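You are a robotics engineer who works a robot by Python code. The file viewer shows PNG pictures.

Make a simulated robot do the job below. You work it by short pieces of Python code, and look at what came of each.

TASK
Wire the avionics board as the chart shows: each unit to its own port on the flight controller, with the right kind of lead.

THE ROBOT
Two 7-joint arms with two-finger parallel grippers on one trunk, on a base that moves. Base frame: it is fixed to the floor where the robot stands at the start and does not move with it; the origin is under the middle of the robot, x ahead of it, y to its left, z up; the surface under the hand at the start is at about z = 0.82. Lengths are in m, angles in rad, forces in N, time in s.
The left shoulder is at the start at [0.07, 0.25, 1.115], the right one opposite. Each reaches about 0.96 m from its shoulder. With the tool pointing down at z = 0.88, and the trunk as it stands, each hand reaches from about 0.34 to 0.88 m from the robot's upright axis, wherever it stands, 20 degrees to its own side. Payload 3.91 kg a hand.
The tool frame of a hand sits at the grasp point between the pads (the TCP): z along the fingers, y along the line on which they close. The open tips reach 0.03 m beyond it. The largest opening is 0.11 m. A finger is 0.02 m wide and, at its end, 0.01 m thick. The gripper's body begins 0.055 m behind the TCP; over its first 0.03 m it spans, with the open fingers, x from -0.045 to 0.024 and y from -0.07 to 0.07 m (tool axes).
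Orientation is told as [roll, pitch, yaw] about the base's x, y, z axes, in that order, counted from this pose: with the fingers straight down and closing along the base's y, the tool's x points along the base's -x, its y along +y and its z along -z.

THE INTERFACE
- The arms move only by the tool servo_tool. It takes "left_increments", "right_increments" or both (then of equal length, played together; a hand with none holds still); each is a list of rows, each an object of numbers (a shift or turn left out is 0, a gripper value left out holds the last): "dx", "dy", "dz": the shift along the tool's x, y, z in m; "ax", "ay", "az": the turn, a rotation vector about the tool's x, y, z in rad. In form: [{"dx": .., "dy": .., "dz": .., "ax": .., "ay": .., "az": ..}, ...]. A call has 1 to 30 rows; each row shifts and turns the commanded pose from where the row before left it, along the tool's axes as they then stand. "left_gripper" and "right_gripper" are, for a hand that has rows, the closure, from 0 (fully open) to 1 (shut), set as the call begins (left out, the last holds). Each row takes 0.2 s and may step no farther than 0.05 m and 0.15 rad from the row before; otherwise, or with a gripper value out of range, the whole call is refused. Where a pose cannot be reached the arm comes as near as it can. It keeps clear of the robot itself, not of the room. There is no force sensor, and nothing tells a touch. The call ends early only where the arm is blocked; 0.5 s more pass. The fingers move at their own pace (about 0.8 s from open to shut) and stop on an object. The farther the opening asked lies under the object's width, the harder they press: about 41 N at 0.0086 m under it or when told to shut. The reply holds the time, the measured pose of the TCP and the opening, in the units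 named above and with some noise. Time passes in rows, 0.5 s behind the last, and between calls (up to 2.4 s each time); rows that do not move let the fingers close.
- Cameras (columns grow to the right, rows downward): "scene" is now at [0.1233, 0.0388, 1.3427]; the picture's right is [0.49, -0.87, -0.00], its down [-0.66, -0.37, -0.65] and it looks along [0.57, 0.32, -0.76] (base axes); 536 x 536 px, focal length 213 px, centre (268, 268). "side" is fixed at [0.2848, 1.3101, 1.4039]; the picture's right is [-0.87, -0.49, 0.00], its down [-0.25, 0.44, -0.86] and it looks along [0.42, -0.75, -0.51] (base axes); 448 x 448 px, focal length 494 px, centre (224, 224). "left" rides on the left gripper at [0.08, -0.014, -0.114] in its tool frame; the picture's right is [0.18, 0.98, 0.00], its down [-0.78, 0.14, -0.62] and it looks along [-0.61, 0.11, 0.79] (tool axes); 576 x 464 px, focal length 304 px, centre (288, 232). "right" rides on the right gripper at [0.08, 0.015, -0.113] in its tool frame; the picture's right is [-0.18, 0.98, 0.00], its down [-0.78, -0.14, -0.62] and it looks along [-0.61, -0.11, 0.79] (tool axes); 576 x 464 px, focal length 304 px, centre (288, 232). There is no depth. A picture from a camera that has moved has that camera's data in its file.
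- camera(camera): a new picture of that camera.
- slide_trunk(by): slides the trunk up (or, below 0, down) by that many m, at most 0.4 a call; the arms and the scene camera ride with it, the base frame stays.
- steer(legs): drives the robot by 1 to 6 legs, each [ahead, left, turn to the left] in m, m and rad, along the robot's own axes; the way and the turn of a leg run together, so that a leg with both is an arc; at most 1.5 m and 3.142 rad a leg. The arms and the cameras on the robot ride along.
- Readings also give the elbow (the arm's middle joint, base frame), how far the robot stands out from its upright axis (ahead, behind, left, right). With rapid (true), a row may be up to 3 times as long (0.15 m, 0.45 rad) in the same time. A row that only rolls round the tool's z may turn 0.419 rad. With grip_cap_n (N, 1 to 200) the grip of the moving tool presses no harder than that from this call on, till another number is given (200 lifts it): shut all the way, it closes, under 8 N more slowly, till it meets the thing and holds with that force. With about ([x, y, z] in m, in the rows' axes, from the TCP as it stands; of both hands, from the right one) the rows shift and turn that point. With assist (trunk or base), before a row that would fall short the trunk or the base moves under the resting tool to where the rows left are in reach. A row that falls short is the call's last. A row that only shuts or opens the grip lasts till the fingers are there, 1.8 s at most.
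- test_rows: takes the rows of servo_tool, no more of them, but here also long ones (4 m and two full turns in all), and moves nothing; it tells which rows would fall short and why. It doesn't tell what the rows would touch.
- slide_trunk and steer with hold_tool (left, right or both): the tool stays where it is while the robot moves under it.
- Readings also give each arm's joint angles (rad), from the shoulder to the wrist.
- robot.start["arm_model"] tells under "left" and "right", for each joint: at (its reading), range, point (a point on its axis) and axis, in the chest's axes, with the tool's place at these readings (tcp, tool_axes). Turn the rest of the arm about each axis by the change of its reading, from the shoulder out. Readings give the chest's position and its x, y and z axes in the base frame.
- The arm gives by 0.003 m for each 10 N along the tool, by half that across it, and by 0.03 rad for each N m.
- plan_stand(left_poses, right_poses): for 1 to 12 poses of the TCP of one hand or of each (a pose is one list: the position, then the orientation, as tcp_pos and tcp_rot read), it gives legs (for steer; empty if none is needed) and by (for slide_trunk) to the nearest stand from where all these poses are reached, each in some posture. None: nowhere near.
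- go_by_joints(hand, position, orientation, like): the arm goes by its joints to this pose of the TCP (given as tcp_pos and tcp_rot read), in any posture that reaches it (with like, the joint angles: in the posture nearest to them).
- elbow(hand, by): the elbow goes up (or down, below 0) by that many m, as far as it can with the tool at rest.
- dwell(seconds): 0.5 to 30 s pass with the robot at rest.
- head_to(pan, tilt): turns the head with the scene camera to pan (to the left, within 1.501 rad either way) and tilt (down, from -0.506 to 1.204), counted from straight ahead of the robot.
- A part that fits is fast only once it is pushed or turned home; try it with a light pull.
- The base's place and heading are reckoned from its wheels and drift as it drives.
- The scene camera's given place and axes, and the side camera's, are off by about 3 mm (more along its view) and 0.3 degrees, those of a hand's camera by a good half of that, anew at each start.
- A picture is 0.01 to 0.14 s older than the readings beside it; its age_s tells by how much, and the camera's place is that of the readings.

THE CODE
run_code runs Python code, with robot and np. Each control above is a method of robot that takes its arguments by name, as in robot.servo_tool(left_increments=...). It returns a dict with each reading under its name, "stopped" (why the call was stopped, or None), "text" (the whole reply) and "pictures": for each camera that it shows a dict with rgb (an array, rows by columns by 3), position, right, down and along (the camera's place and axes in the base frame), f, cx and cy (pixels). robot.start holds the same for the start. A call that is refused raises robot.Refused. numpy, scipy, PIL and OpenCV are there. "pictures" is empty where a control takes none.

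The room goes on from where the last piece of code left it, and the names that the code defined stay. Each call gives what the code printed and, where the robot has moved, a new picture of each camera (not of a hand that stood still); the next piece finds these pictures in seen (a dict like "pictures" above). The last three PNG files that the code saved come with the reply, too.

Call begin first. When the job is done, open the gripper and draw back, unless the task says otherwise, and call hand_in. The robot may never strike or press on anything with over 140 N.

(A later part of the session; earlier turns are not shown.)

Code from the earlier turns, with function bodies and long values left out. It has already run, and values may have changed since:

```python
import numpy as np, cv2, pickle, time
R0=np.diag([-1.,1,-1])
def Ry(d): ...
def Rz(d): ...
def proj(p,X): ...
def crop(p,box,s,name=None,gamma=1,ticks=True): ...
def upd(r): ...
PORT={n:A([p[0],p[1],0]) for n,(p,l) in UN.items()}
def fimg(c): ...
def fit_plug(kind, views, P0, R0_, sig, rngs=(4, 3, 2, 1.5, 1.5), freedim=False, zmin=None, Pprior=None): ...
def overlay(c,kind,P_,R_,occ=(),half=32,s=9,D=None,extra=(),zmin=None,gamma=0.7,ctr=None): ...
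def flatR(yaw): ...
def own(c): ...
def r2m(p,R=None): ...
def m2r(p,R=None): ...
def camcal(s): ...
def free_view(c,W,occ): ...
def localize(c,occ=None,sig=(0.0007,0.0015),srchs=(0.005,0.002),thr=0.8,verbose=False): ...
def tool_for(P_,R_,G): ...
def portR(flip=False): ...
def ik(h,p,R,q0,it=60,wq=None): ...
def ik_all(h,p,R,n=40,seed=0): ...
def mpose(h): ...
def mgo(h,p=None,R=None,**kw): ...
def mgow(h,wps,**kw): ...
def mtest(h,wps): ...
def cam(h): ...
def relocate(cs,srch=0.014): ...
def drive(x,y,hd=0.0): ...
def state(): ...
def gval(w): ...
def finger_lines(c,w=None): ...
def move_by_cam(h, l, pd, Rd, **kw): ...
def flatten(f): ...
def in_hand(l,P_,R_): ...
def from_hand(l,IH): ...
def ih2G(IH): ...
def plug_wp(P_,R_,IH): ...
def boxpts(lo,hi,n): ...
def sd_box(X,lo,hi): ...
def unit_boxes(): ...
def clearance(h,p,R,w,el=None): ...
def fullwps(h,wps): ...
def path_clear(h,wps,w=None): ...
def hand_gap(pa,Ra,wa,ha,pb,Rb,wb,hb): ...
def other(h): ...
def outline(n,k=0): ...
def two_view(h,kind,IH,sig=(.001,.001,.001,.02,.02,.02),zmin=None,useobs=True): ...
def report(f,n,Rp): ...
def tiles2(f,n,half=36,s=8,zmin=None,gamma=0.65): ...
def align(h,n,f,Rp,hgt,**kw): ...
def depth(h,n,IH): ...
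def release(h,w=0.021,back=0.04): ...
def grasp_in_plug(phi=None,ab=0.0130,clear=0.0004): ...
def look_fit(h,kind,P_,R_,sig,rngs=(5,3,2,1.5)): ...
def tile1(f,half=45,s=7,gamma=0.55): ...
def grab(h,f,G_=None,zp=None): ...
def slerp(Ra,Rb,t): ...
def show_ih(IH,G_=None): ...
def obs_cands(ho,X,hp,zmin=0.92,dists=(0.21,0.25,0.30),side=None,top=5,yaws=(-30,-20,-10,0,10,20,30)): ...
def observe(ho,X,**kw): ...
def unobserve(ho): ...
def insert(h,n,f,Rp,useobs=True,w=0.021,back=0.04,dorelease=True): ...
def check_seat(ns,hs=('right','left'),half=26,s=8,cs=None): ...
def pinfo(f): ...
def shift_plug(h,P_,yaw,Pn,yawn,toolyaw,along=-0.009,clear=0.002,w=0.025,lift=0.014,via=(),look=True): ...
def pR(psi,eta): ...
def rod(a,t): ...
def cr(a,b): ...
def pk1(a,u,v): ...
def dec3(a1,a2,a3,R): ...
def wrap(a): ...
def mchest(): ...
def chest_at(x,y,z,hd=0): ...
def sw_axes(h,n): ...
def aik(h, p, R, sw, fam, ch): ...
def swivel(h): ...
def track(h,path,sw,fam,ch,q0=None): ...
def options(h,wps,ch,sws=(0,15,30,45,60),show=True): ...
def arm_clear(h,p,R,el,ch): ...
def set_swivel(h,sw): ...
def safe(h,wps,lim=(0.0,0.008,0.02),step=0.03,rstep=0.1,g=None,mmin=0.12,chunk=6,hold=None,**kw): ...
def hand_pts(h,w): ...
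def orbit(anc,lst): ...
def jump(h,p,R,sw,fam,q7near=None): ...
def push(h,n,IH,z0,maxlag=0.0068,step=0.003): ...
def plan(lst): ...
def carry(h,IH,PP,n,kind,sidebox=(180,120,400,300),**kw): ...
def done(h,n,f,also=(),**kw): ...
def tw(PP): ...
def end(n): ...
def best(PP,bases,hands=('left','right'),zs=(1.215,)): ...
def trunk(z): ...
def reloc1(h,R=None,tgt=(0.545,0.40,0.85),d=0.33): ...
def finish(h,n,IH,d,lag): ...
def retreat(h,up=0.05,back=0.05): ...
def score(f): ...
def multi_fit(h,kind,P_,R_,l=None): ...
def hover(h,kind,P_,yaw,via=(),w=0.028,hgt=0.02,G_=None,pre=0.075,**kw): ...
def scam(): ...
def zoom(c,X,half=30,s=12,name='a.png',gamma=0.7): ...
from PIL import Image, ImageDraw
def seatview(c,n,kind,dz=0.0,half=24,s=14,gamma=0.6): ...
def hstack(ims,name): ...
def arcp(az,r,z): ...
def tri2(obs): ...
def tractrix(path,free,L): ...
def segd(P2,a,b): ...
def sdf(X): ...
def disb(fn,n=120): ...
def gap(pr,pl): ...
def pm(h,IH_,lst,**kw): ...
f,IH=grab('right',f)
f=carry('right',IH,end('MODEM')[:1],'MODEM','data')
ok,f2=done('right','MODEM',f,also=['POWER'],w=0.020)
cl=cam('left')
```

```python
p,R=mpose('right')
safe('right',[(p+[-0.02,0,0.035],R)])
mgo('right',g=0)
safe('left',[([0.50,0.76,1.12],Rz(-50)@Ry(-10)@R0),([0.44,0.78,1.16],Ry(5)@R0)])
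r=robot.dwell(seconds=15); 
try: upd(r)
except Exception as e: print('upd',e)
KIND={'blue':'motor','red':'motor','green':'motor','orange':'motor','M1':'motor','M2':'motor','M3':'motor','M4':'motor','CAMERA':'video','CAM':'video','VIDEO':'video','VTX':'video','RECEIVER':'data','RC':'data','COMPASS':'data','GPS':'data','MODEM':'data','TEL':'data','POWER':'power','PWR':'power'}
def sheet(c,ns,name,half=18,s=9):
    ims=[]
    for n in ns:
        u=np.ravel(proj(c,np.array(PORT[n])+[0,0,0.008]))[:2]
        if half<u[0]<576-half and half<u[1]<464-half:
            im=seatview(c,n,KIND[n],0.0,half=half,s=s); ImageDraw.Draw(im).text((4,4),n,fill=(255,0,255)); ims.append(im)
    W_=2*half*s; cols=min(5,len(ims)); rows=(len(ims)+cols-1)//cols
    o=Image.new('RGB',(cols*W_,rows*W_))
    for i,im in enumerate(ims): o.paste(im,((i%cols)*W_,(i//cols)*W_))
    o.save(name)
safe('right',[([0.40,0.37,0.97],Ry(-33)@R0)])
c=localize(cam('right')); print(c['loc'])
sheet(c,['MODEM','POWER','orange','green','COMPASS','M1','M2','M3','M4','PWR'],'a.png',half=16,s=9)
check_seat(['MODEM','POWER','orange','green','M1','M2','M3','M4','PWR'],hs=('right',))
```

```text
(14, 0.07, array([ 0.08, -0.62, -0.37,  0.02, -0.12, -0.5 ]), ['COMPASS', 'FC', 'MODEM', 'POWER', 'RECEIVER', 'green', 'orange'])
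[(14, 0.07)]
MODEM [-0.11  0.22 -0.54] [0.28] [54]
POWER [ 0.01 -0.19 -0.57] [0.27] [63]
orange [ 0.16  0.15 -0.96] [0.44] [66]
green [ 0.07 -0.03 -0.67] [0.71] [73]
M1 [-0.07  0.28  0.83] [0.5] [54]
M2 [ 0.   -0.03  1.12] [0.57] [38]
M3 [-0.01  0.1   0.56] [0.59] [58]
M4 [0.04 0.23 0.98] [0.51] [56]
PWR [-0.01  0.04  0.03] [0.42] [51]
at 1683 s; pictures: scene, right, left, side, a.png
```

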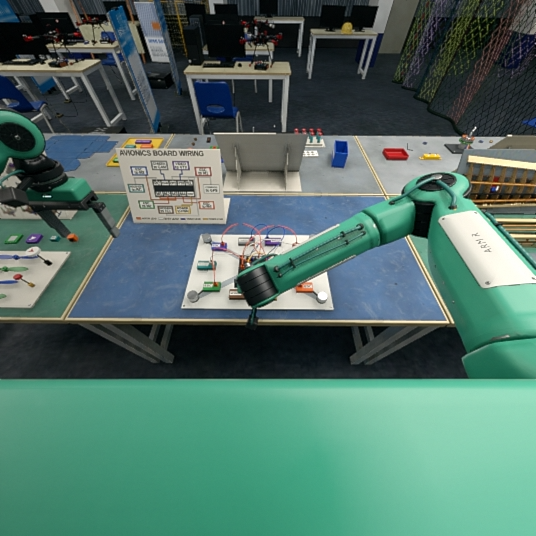

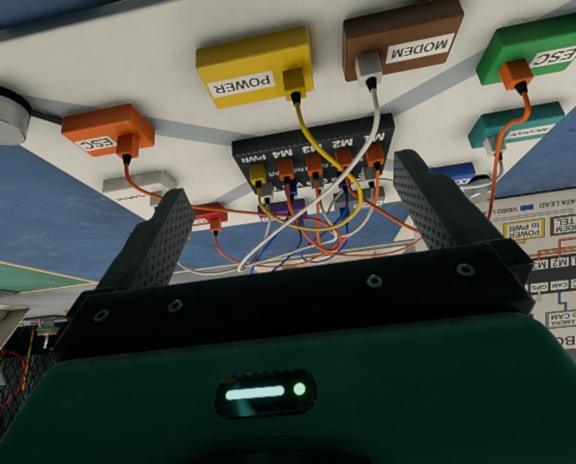

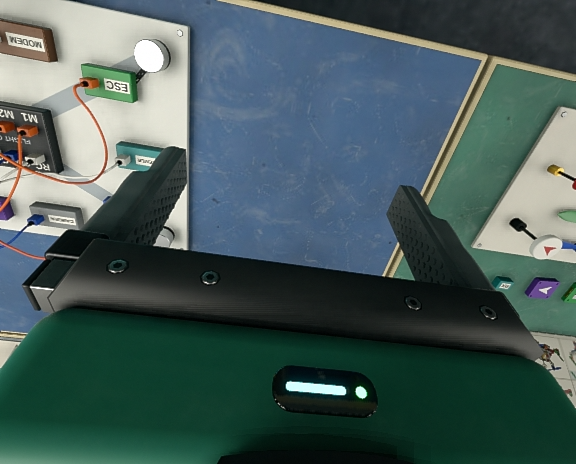

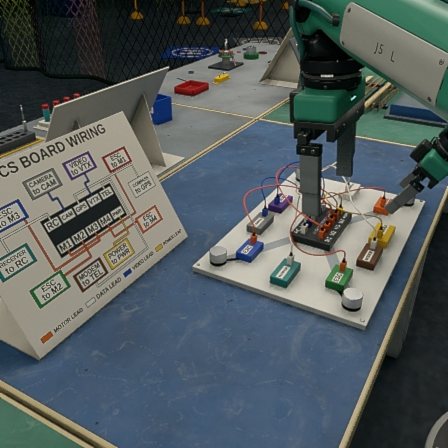

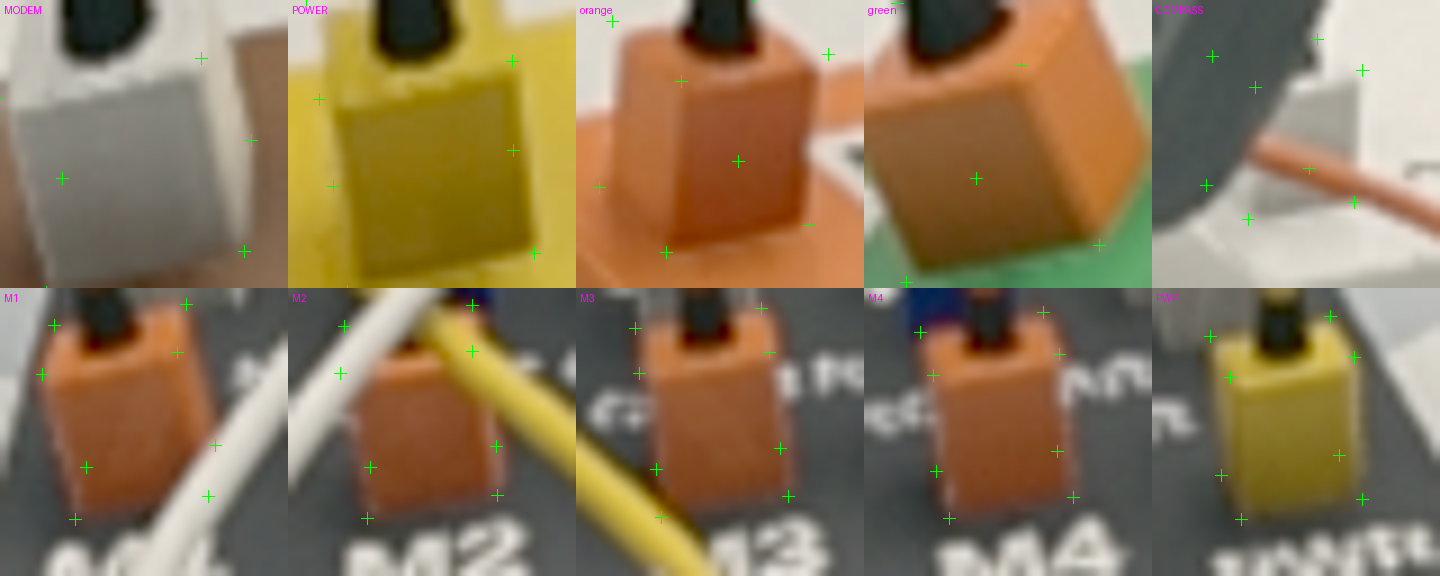

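```python
safe('right',[([0.42,0.25,1.06],Ry(-20)@R0),([0.56,0.10,1.06],Rz(60)@Ry(-15)@R0),([0.58,0.13,0.99],Rz(80)@Ry(-30)@R0)])
c=localize(cam('right')); print(c['loc'])
sheet(c,['COMPASS','red','TEL','VTX','GPS','PWR','VIDEO','CAMERA','orange','CAM'],'a.png',half=16,s=9)
check_seat(['COMPASS','red','TEL','VIDEO','PWR'],hs=('right',))
```

```text
(18, 0.09, array([-0.5 , -0.47, -1.04, -0.15,  2.09, -0.32]), ['COMPASS', 'FC', 'POWER', 'VIDEO', 'orange', 'red'])
[(18, 0.09)]
COMPASS [ 0.03 -0.02 -0.54] [0.33] [31]
red [-0.2   0.1  -0.94] [0.38] [67]
TEL [-0.02  0.    1.  ] [0.43] [38]
VIDEO [-0.16  0.07 -1.46] [0.43] [63]
PWR [-0.1  -0.02  0.06] [0.62] [59]
at 1691 s; pictures: scene, right, side, a.png
```

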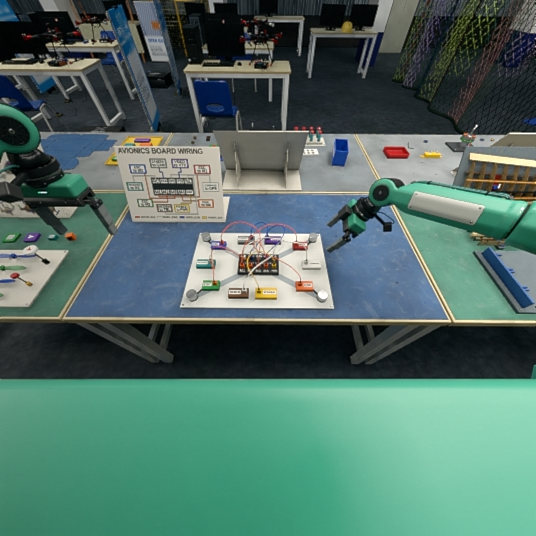

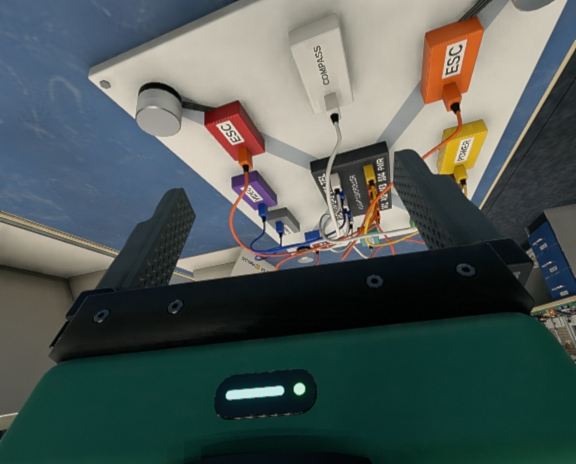

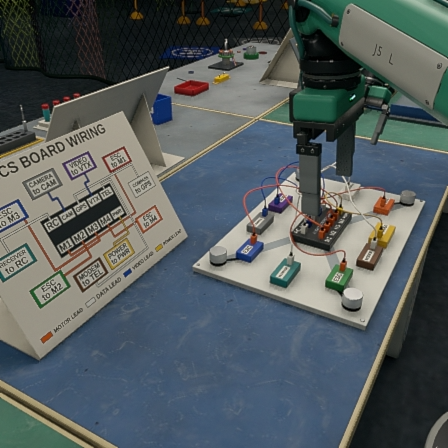

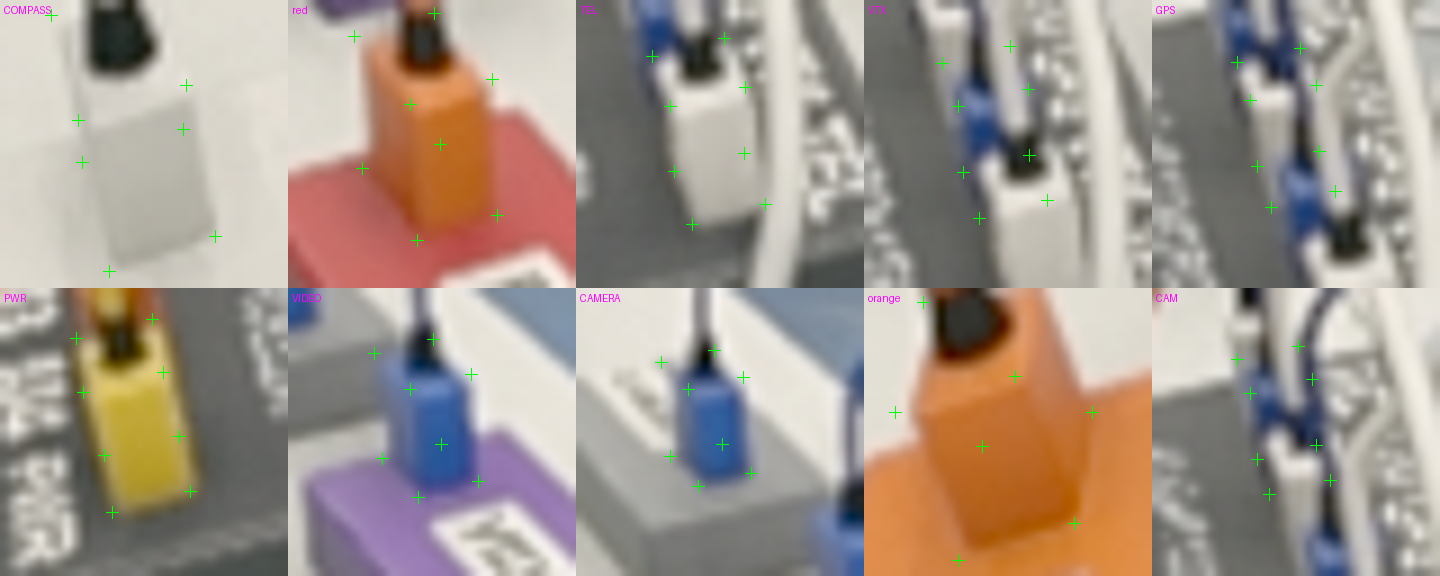

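```python
safe('right',[([0.54,0.13,1.05],Rz(50)@Ry(-25)@R0),([0.48,0.235,1.0],Rz(20)@Ry(-35)@R0)])
c=localize(cam('right')); print(c['loc'])
sheet(c,['TEL','PWR','VTX','GPS','COMPASS'],'a.png',half=14,s=11)
check_seat(['TEL','PWR','VTX','COMPASS'],hs=('right',))
safe('right',[([0.56,0.18,1.07],Rz(70)@Ry(-20)@R0),([0.65,0.22,1.03],Rz(125)@Ry(-30)@R0)])
c=localize(cam('right')); print(c['loc'])
sheet(c,['TEL','VTX','GPS','CAM','RC'],'b.png',half=14,s=11)
check_seat(['TEL','VTX','GPS','CAM','RC'],hs=('right',))
```

```text
(11, 0.09, array([ 0.54,  0.06,  0.14, -0.51,  0.49, -0.6 ]), ['COMPASS', 'FC', 'VIDEO', 'red'])
[(11, 0.09)]
TEL [-0.14  0.21 -0.84] [0.51] [62]
PWR [-0.1   0.09  0.41] [0.43] [69]
VTX [ 0.16 -0.21 -1.11] [0.62] [69]
COMPASS [-0.    0.21 -0.74] [0.28] [62]
(9, 0.12, array([ 0.  ,  0.43, -0.68,  0.6 ,  0.45, -1.06]), ['FC', 'POWER', 'VIDEO', 'green', 'orange'])
[(9, 0.13)]
TEL [0.13 0.07 0.75] [0.46] [59]
VTX [ 0.07  0.04 -0.68] [0.43] [61]
GPS [0.07 0.03 0.63] [0.46] [51]
CAM [ 0.2   0.08 -1.44] [0.6] [52]
RC [-0.17 -0.08 -1.43] [0.47] [50]
at 1700 s; pictures: scene, right, side, a.png, b.png
```

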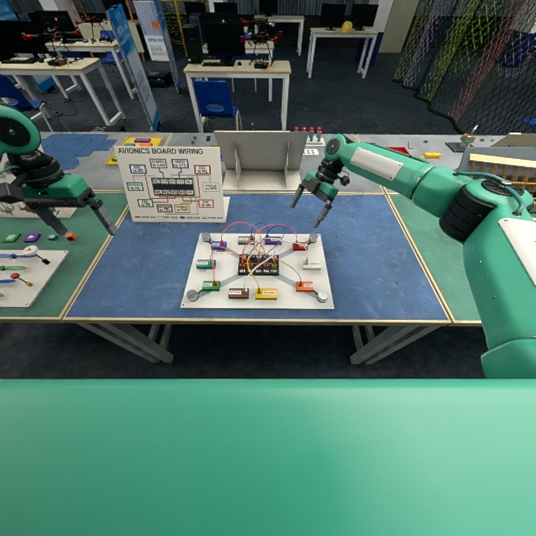

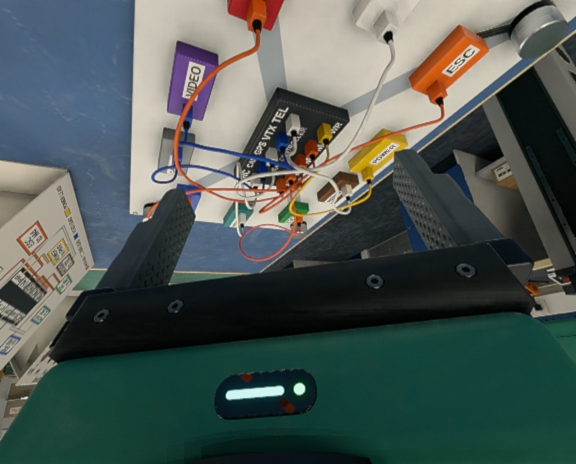

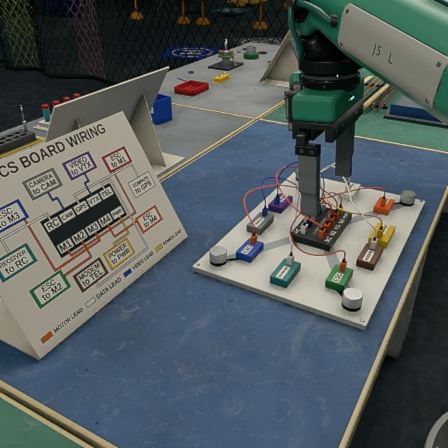

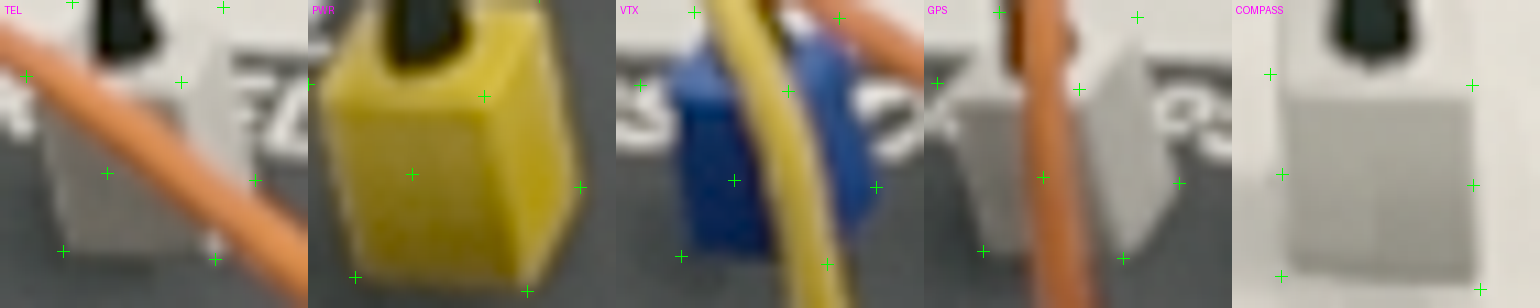

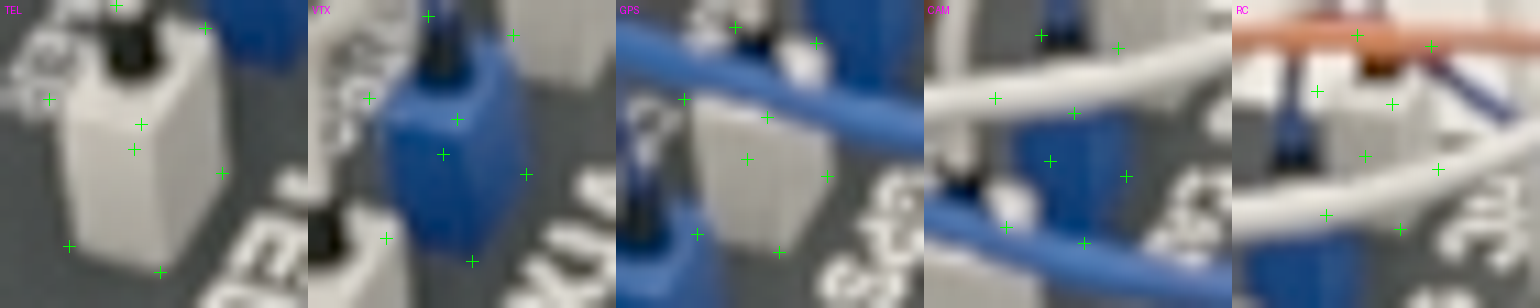

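```python
state()
safe('right',[([0.58,0.12,1.12],Rz(60)@Ry(-10)@R0),([0.45,0.0,1.16],Ry(5)@R0)])
state()
```

```text
left [0.439  0.7783 1.1568] [ 0.  5. -0.] w 0.1095 q [ 1.583  1.267 -1.375  1.902  1.691 -1.833  0.651] el [0.1487 0.977  1.2777]
right [0.6503 0.221  1.0297] [  0. -30. 125.] w 0.1094 q [ 1.478  0.426 -1.602  1.005  2.056 -1.489 -1.641] el [ 0.3796 -0.0439  1.238 ]
base [-0.061, 0.3527, 0.028] chest z 1.2706 clock 1700.0
left [0.4396 0.7771 1.1592] [ 0.  5. -0.] w 0.1095 q [ 1.571  1.264 -1.363  1.897  1.689 -1.836  0.649] el [0.1498 0.9778 1.2779]
right [0.447  0.0027 1.1582] [-0.  5.  0.] w 0.1094 q [ 2.033  1.112 -1.929  1.946  1.838 -1.616  0.798] el [ 0.185  -0.2455  1.3505]
base [-0.061, 0.3527, 0.028] chest z 1.2711 clock 1706.7
at 1707 s; pictures: scene, right, side
```

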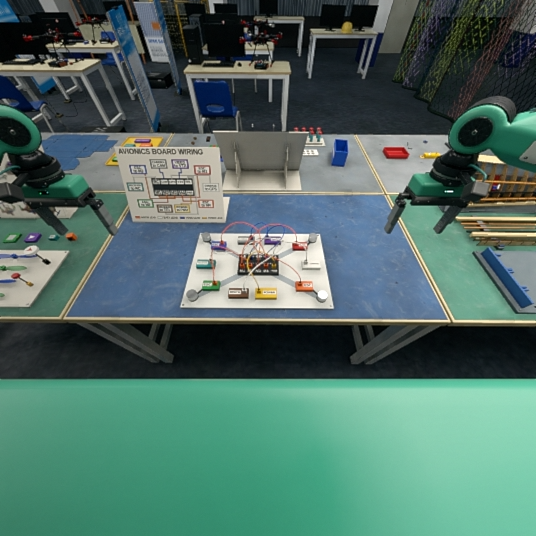

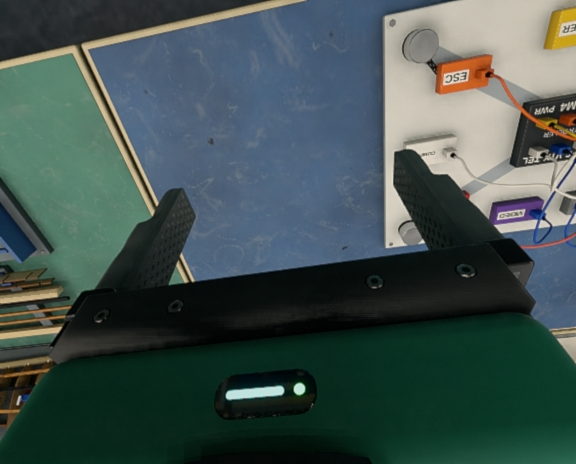

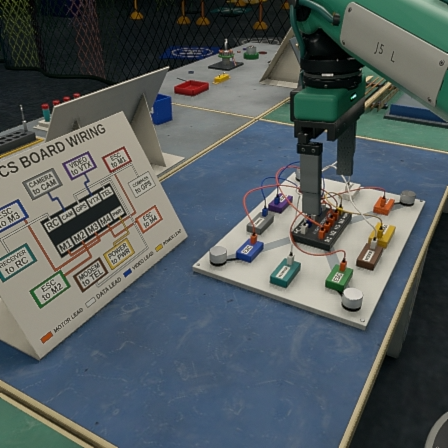

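```python
import inspect
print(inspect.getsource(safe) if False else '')
safe('left',[([0.48,0.70,1.12],Rz(-50)@Ry(-15)@R0),([0.53,0.66,1.07],Rz(-90)@Ry(-35)@R0)])
state()
c=localize(cam('left')); sheet(c,['blue','RECEIVER','green','RC','M1','CAMERA'],'a.png')
```

```text
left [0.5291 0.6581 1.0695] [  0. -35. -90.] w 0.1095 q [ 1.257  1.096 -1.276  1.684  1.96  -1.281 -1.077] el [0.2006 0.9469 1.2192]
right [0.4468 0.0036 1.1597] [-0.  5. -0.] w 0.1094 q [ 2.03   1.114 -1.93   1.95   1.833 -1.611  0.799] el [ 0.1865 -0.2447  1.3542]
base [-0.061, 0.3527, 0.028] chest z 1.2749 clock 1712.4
at 1712 s; pictures: scene, left, side, a.png
```

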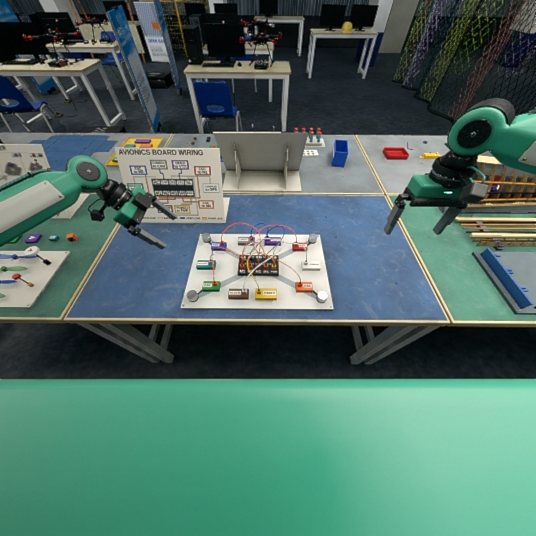

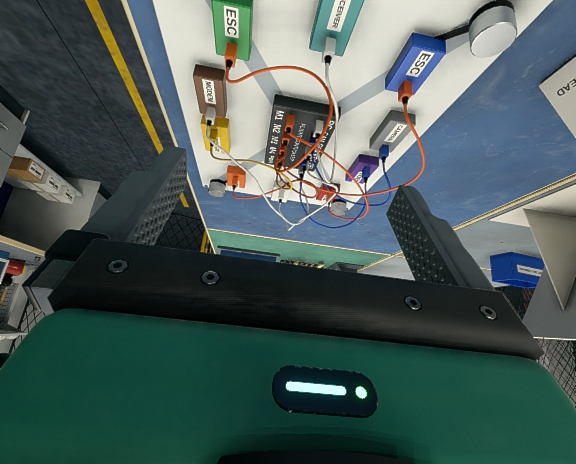

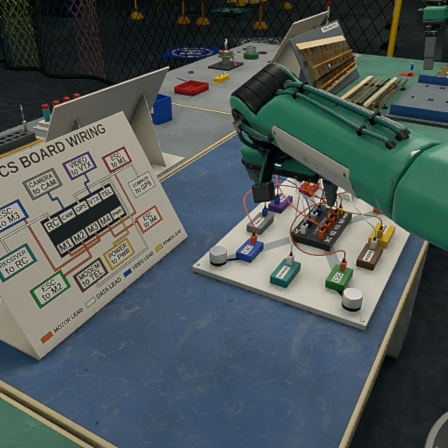

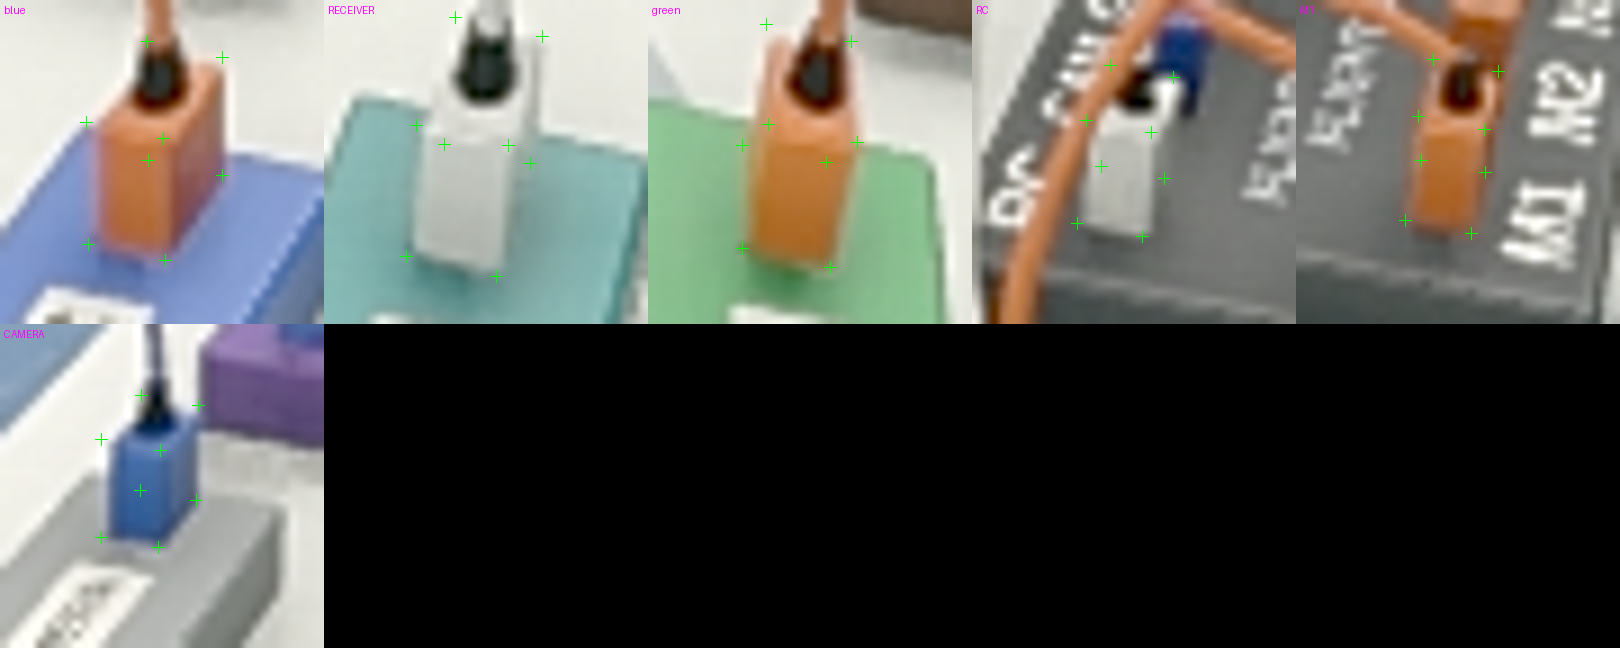

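```python
safe('left',[([0.48,0.70,1.13],Rz(-50)@Ry(-15)@R0),([0.42,0.76,1.17],Ry(5)@R0)])
robot.dwell(seconds=3)
state()
from PIL import Image
s=robot.camera(camera='side')['pictures']['side']['rgb']
Image.fromarray(np.asarray(s).astype(np.uint8)).crop((0,100,448,370)).resize((1344,810),Image.LANCZOS).save('a.png')
s=robot.camera(camera='scene')['pictures']['scene']['rgb']
Image.fromarray(np.asarray(s).astype(np.uint8)).crop((100,135,360,325)).resize((1300,950),Image.LANCZOS).save('b.png')
```

```text
left [0.4214 0.7584 1.1693] [-0.  5.  0.] w 0.1095 q [ 1.557  1.269 -1.321  1.969  1.723 -1.857  0.728] el [0.1499 0.9793 1.2763]
right [0.4471 0.0036 1.1596] [-0.  5. -0.] w 0.1094 q [ 2.028  1.114 -1.929  1.946  1.834 -1.613  0.799] el [ 0.1847 -0.2474  1.3535]
base [-0.061, 0.3527, 0.028] chest z 1.2744 clock 1717.3
at 1720 s; pictures: scene, left, side, a.png, b.png
```

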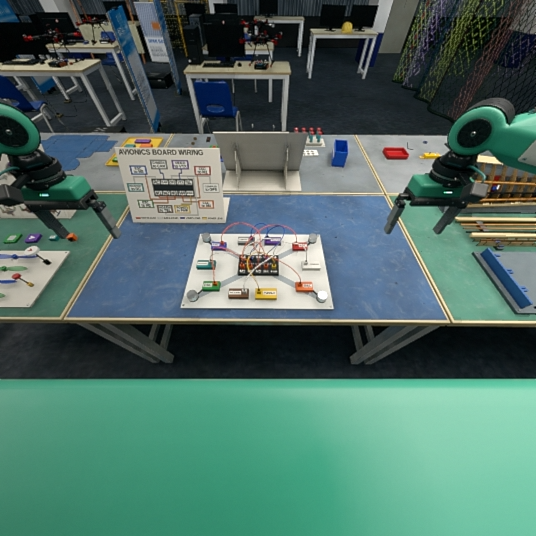

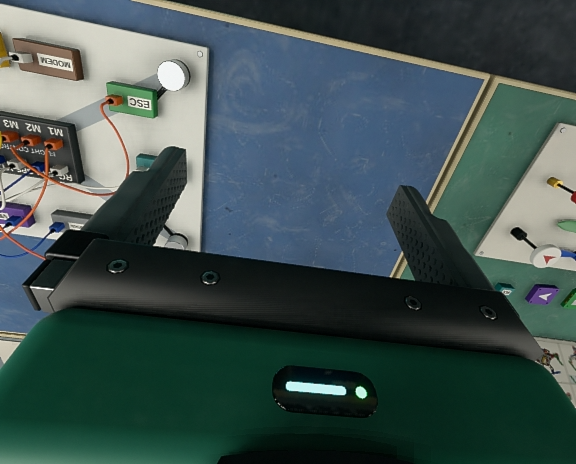

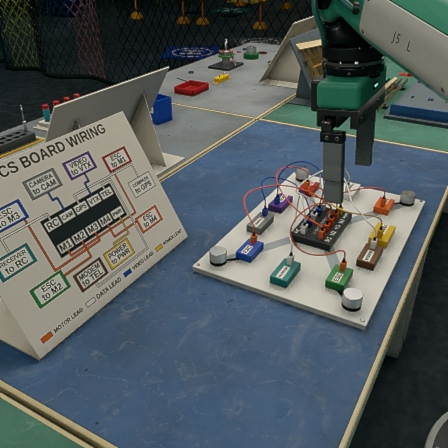

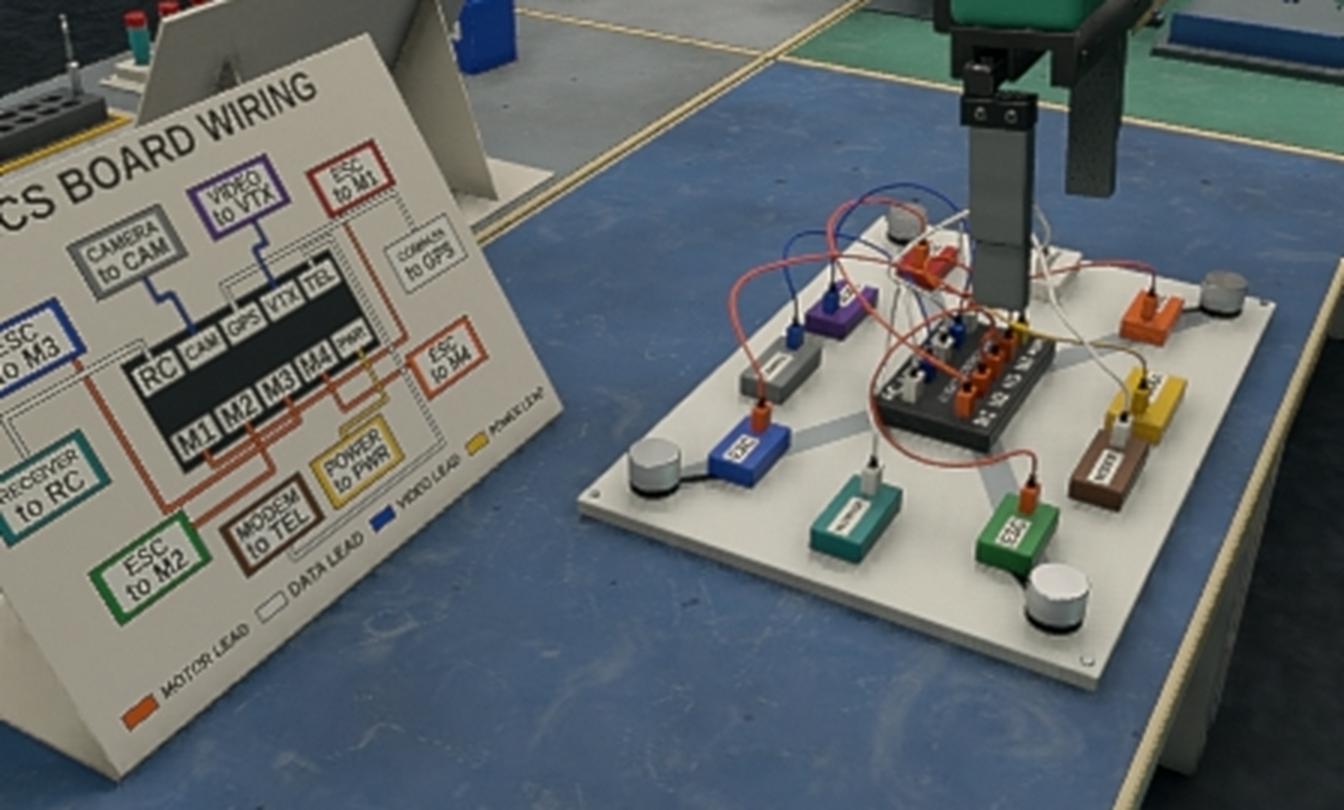

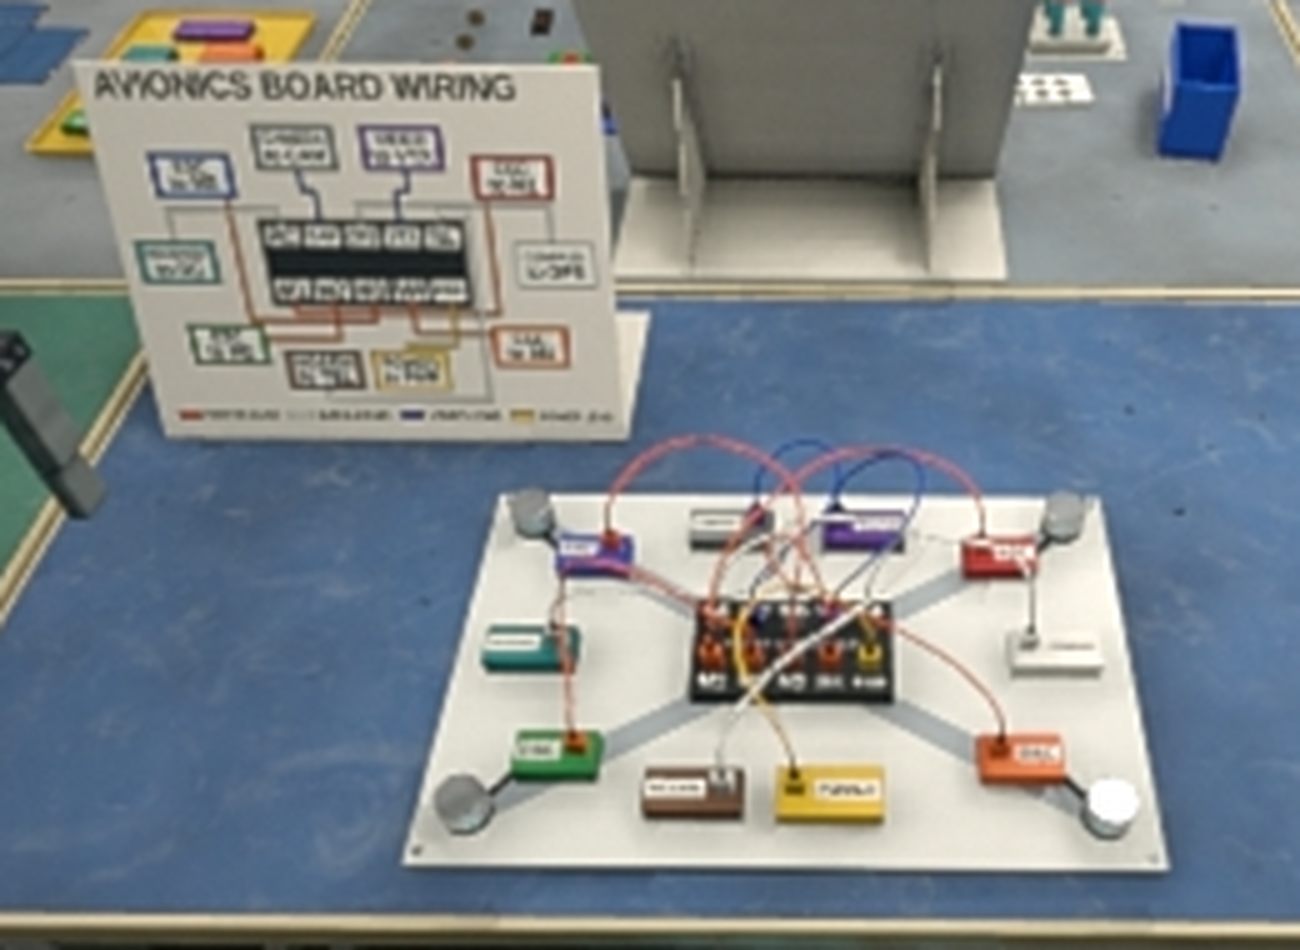

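Request:
hand_in()

```text
Handed in.
```

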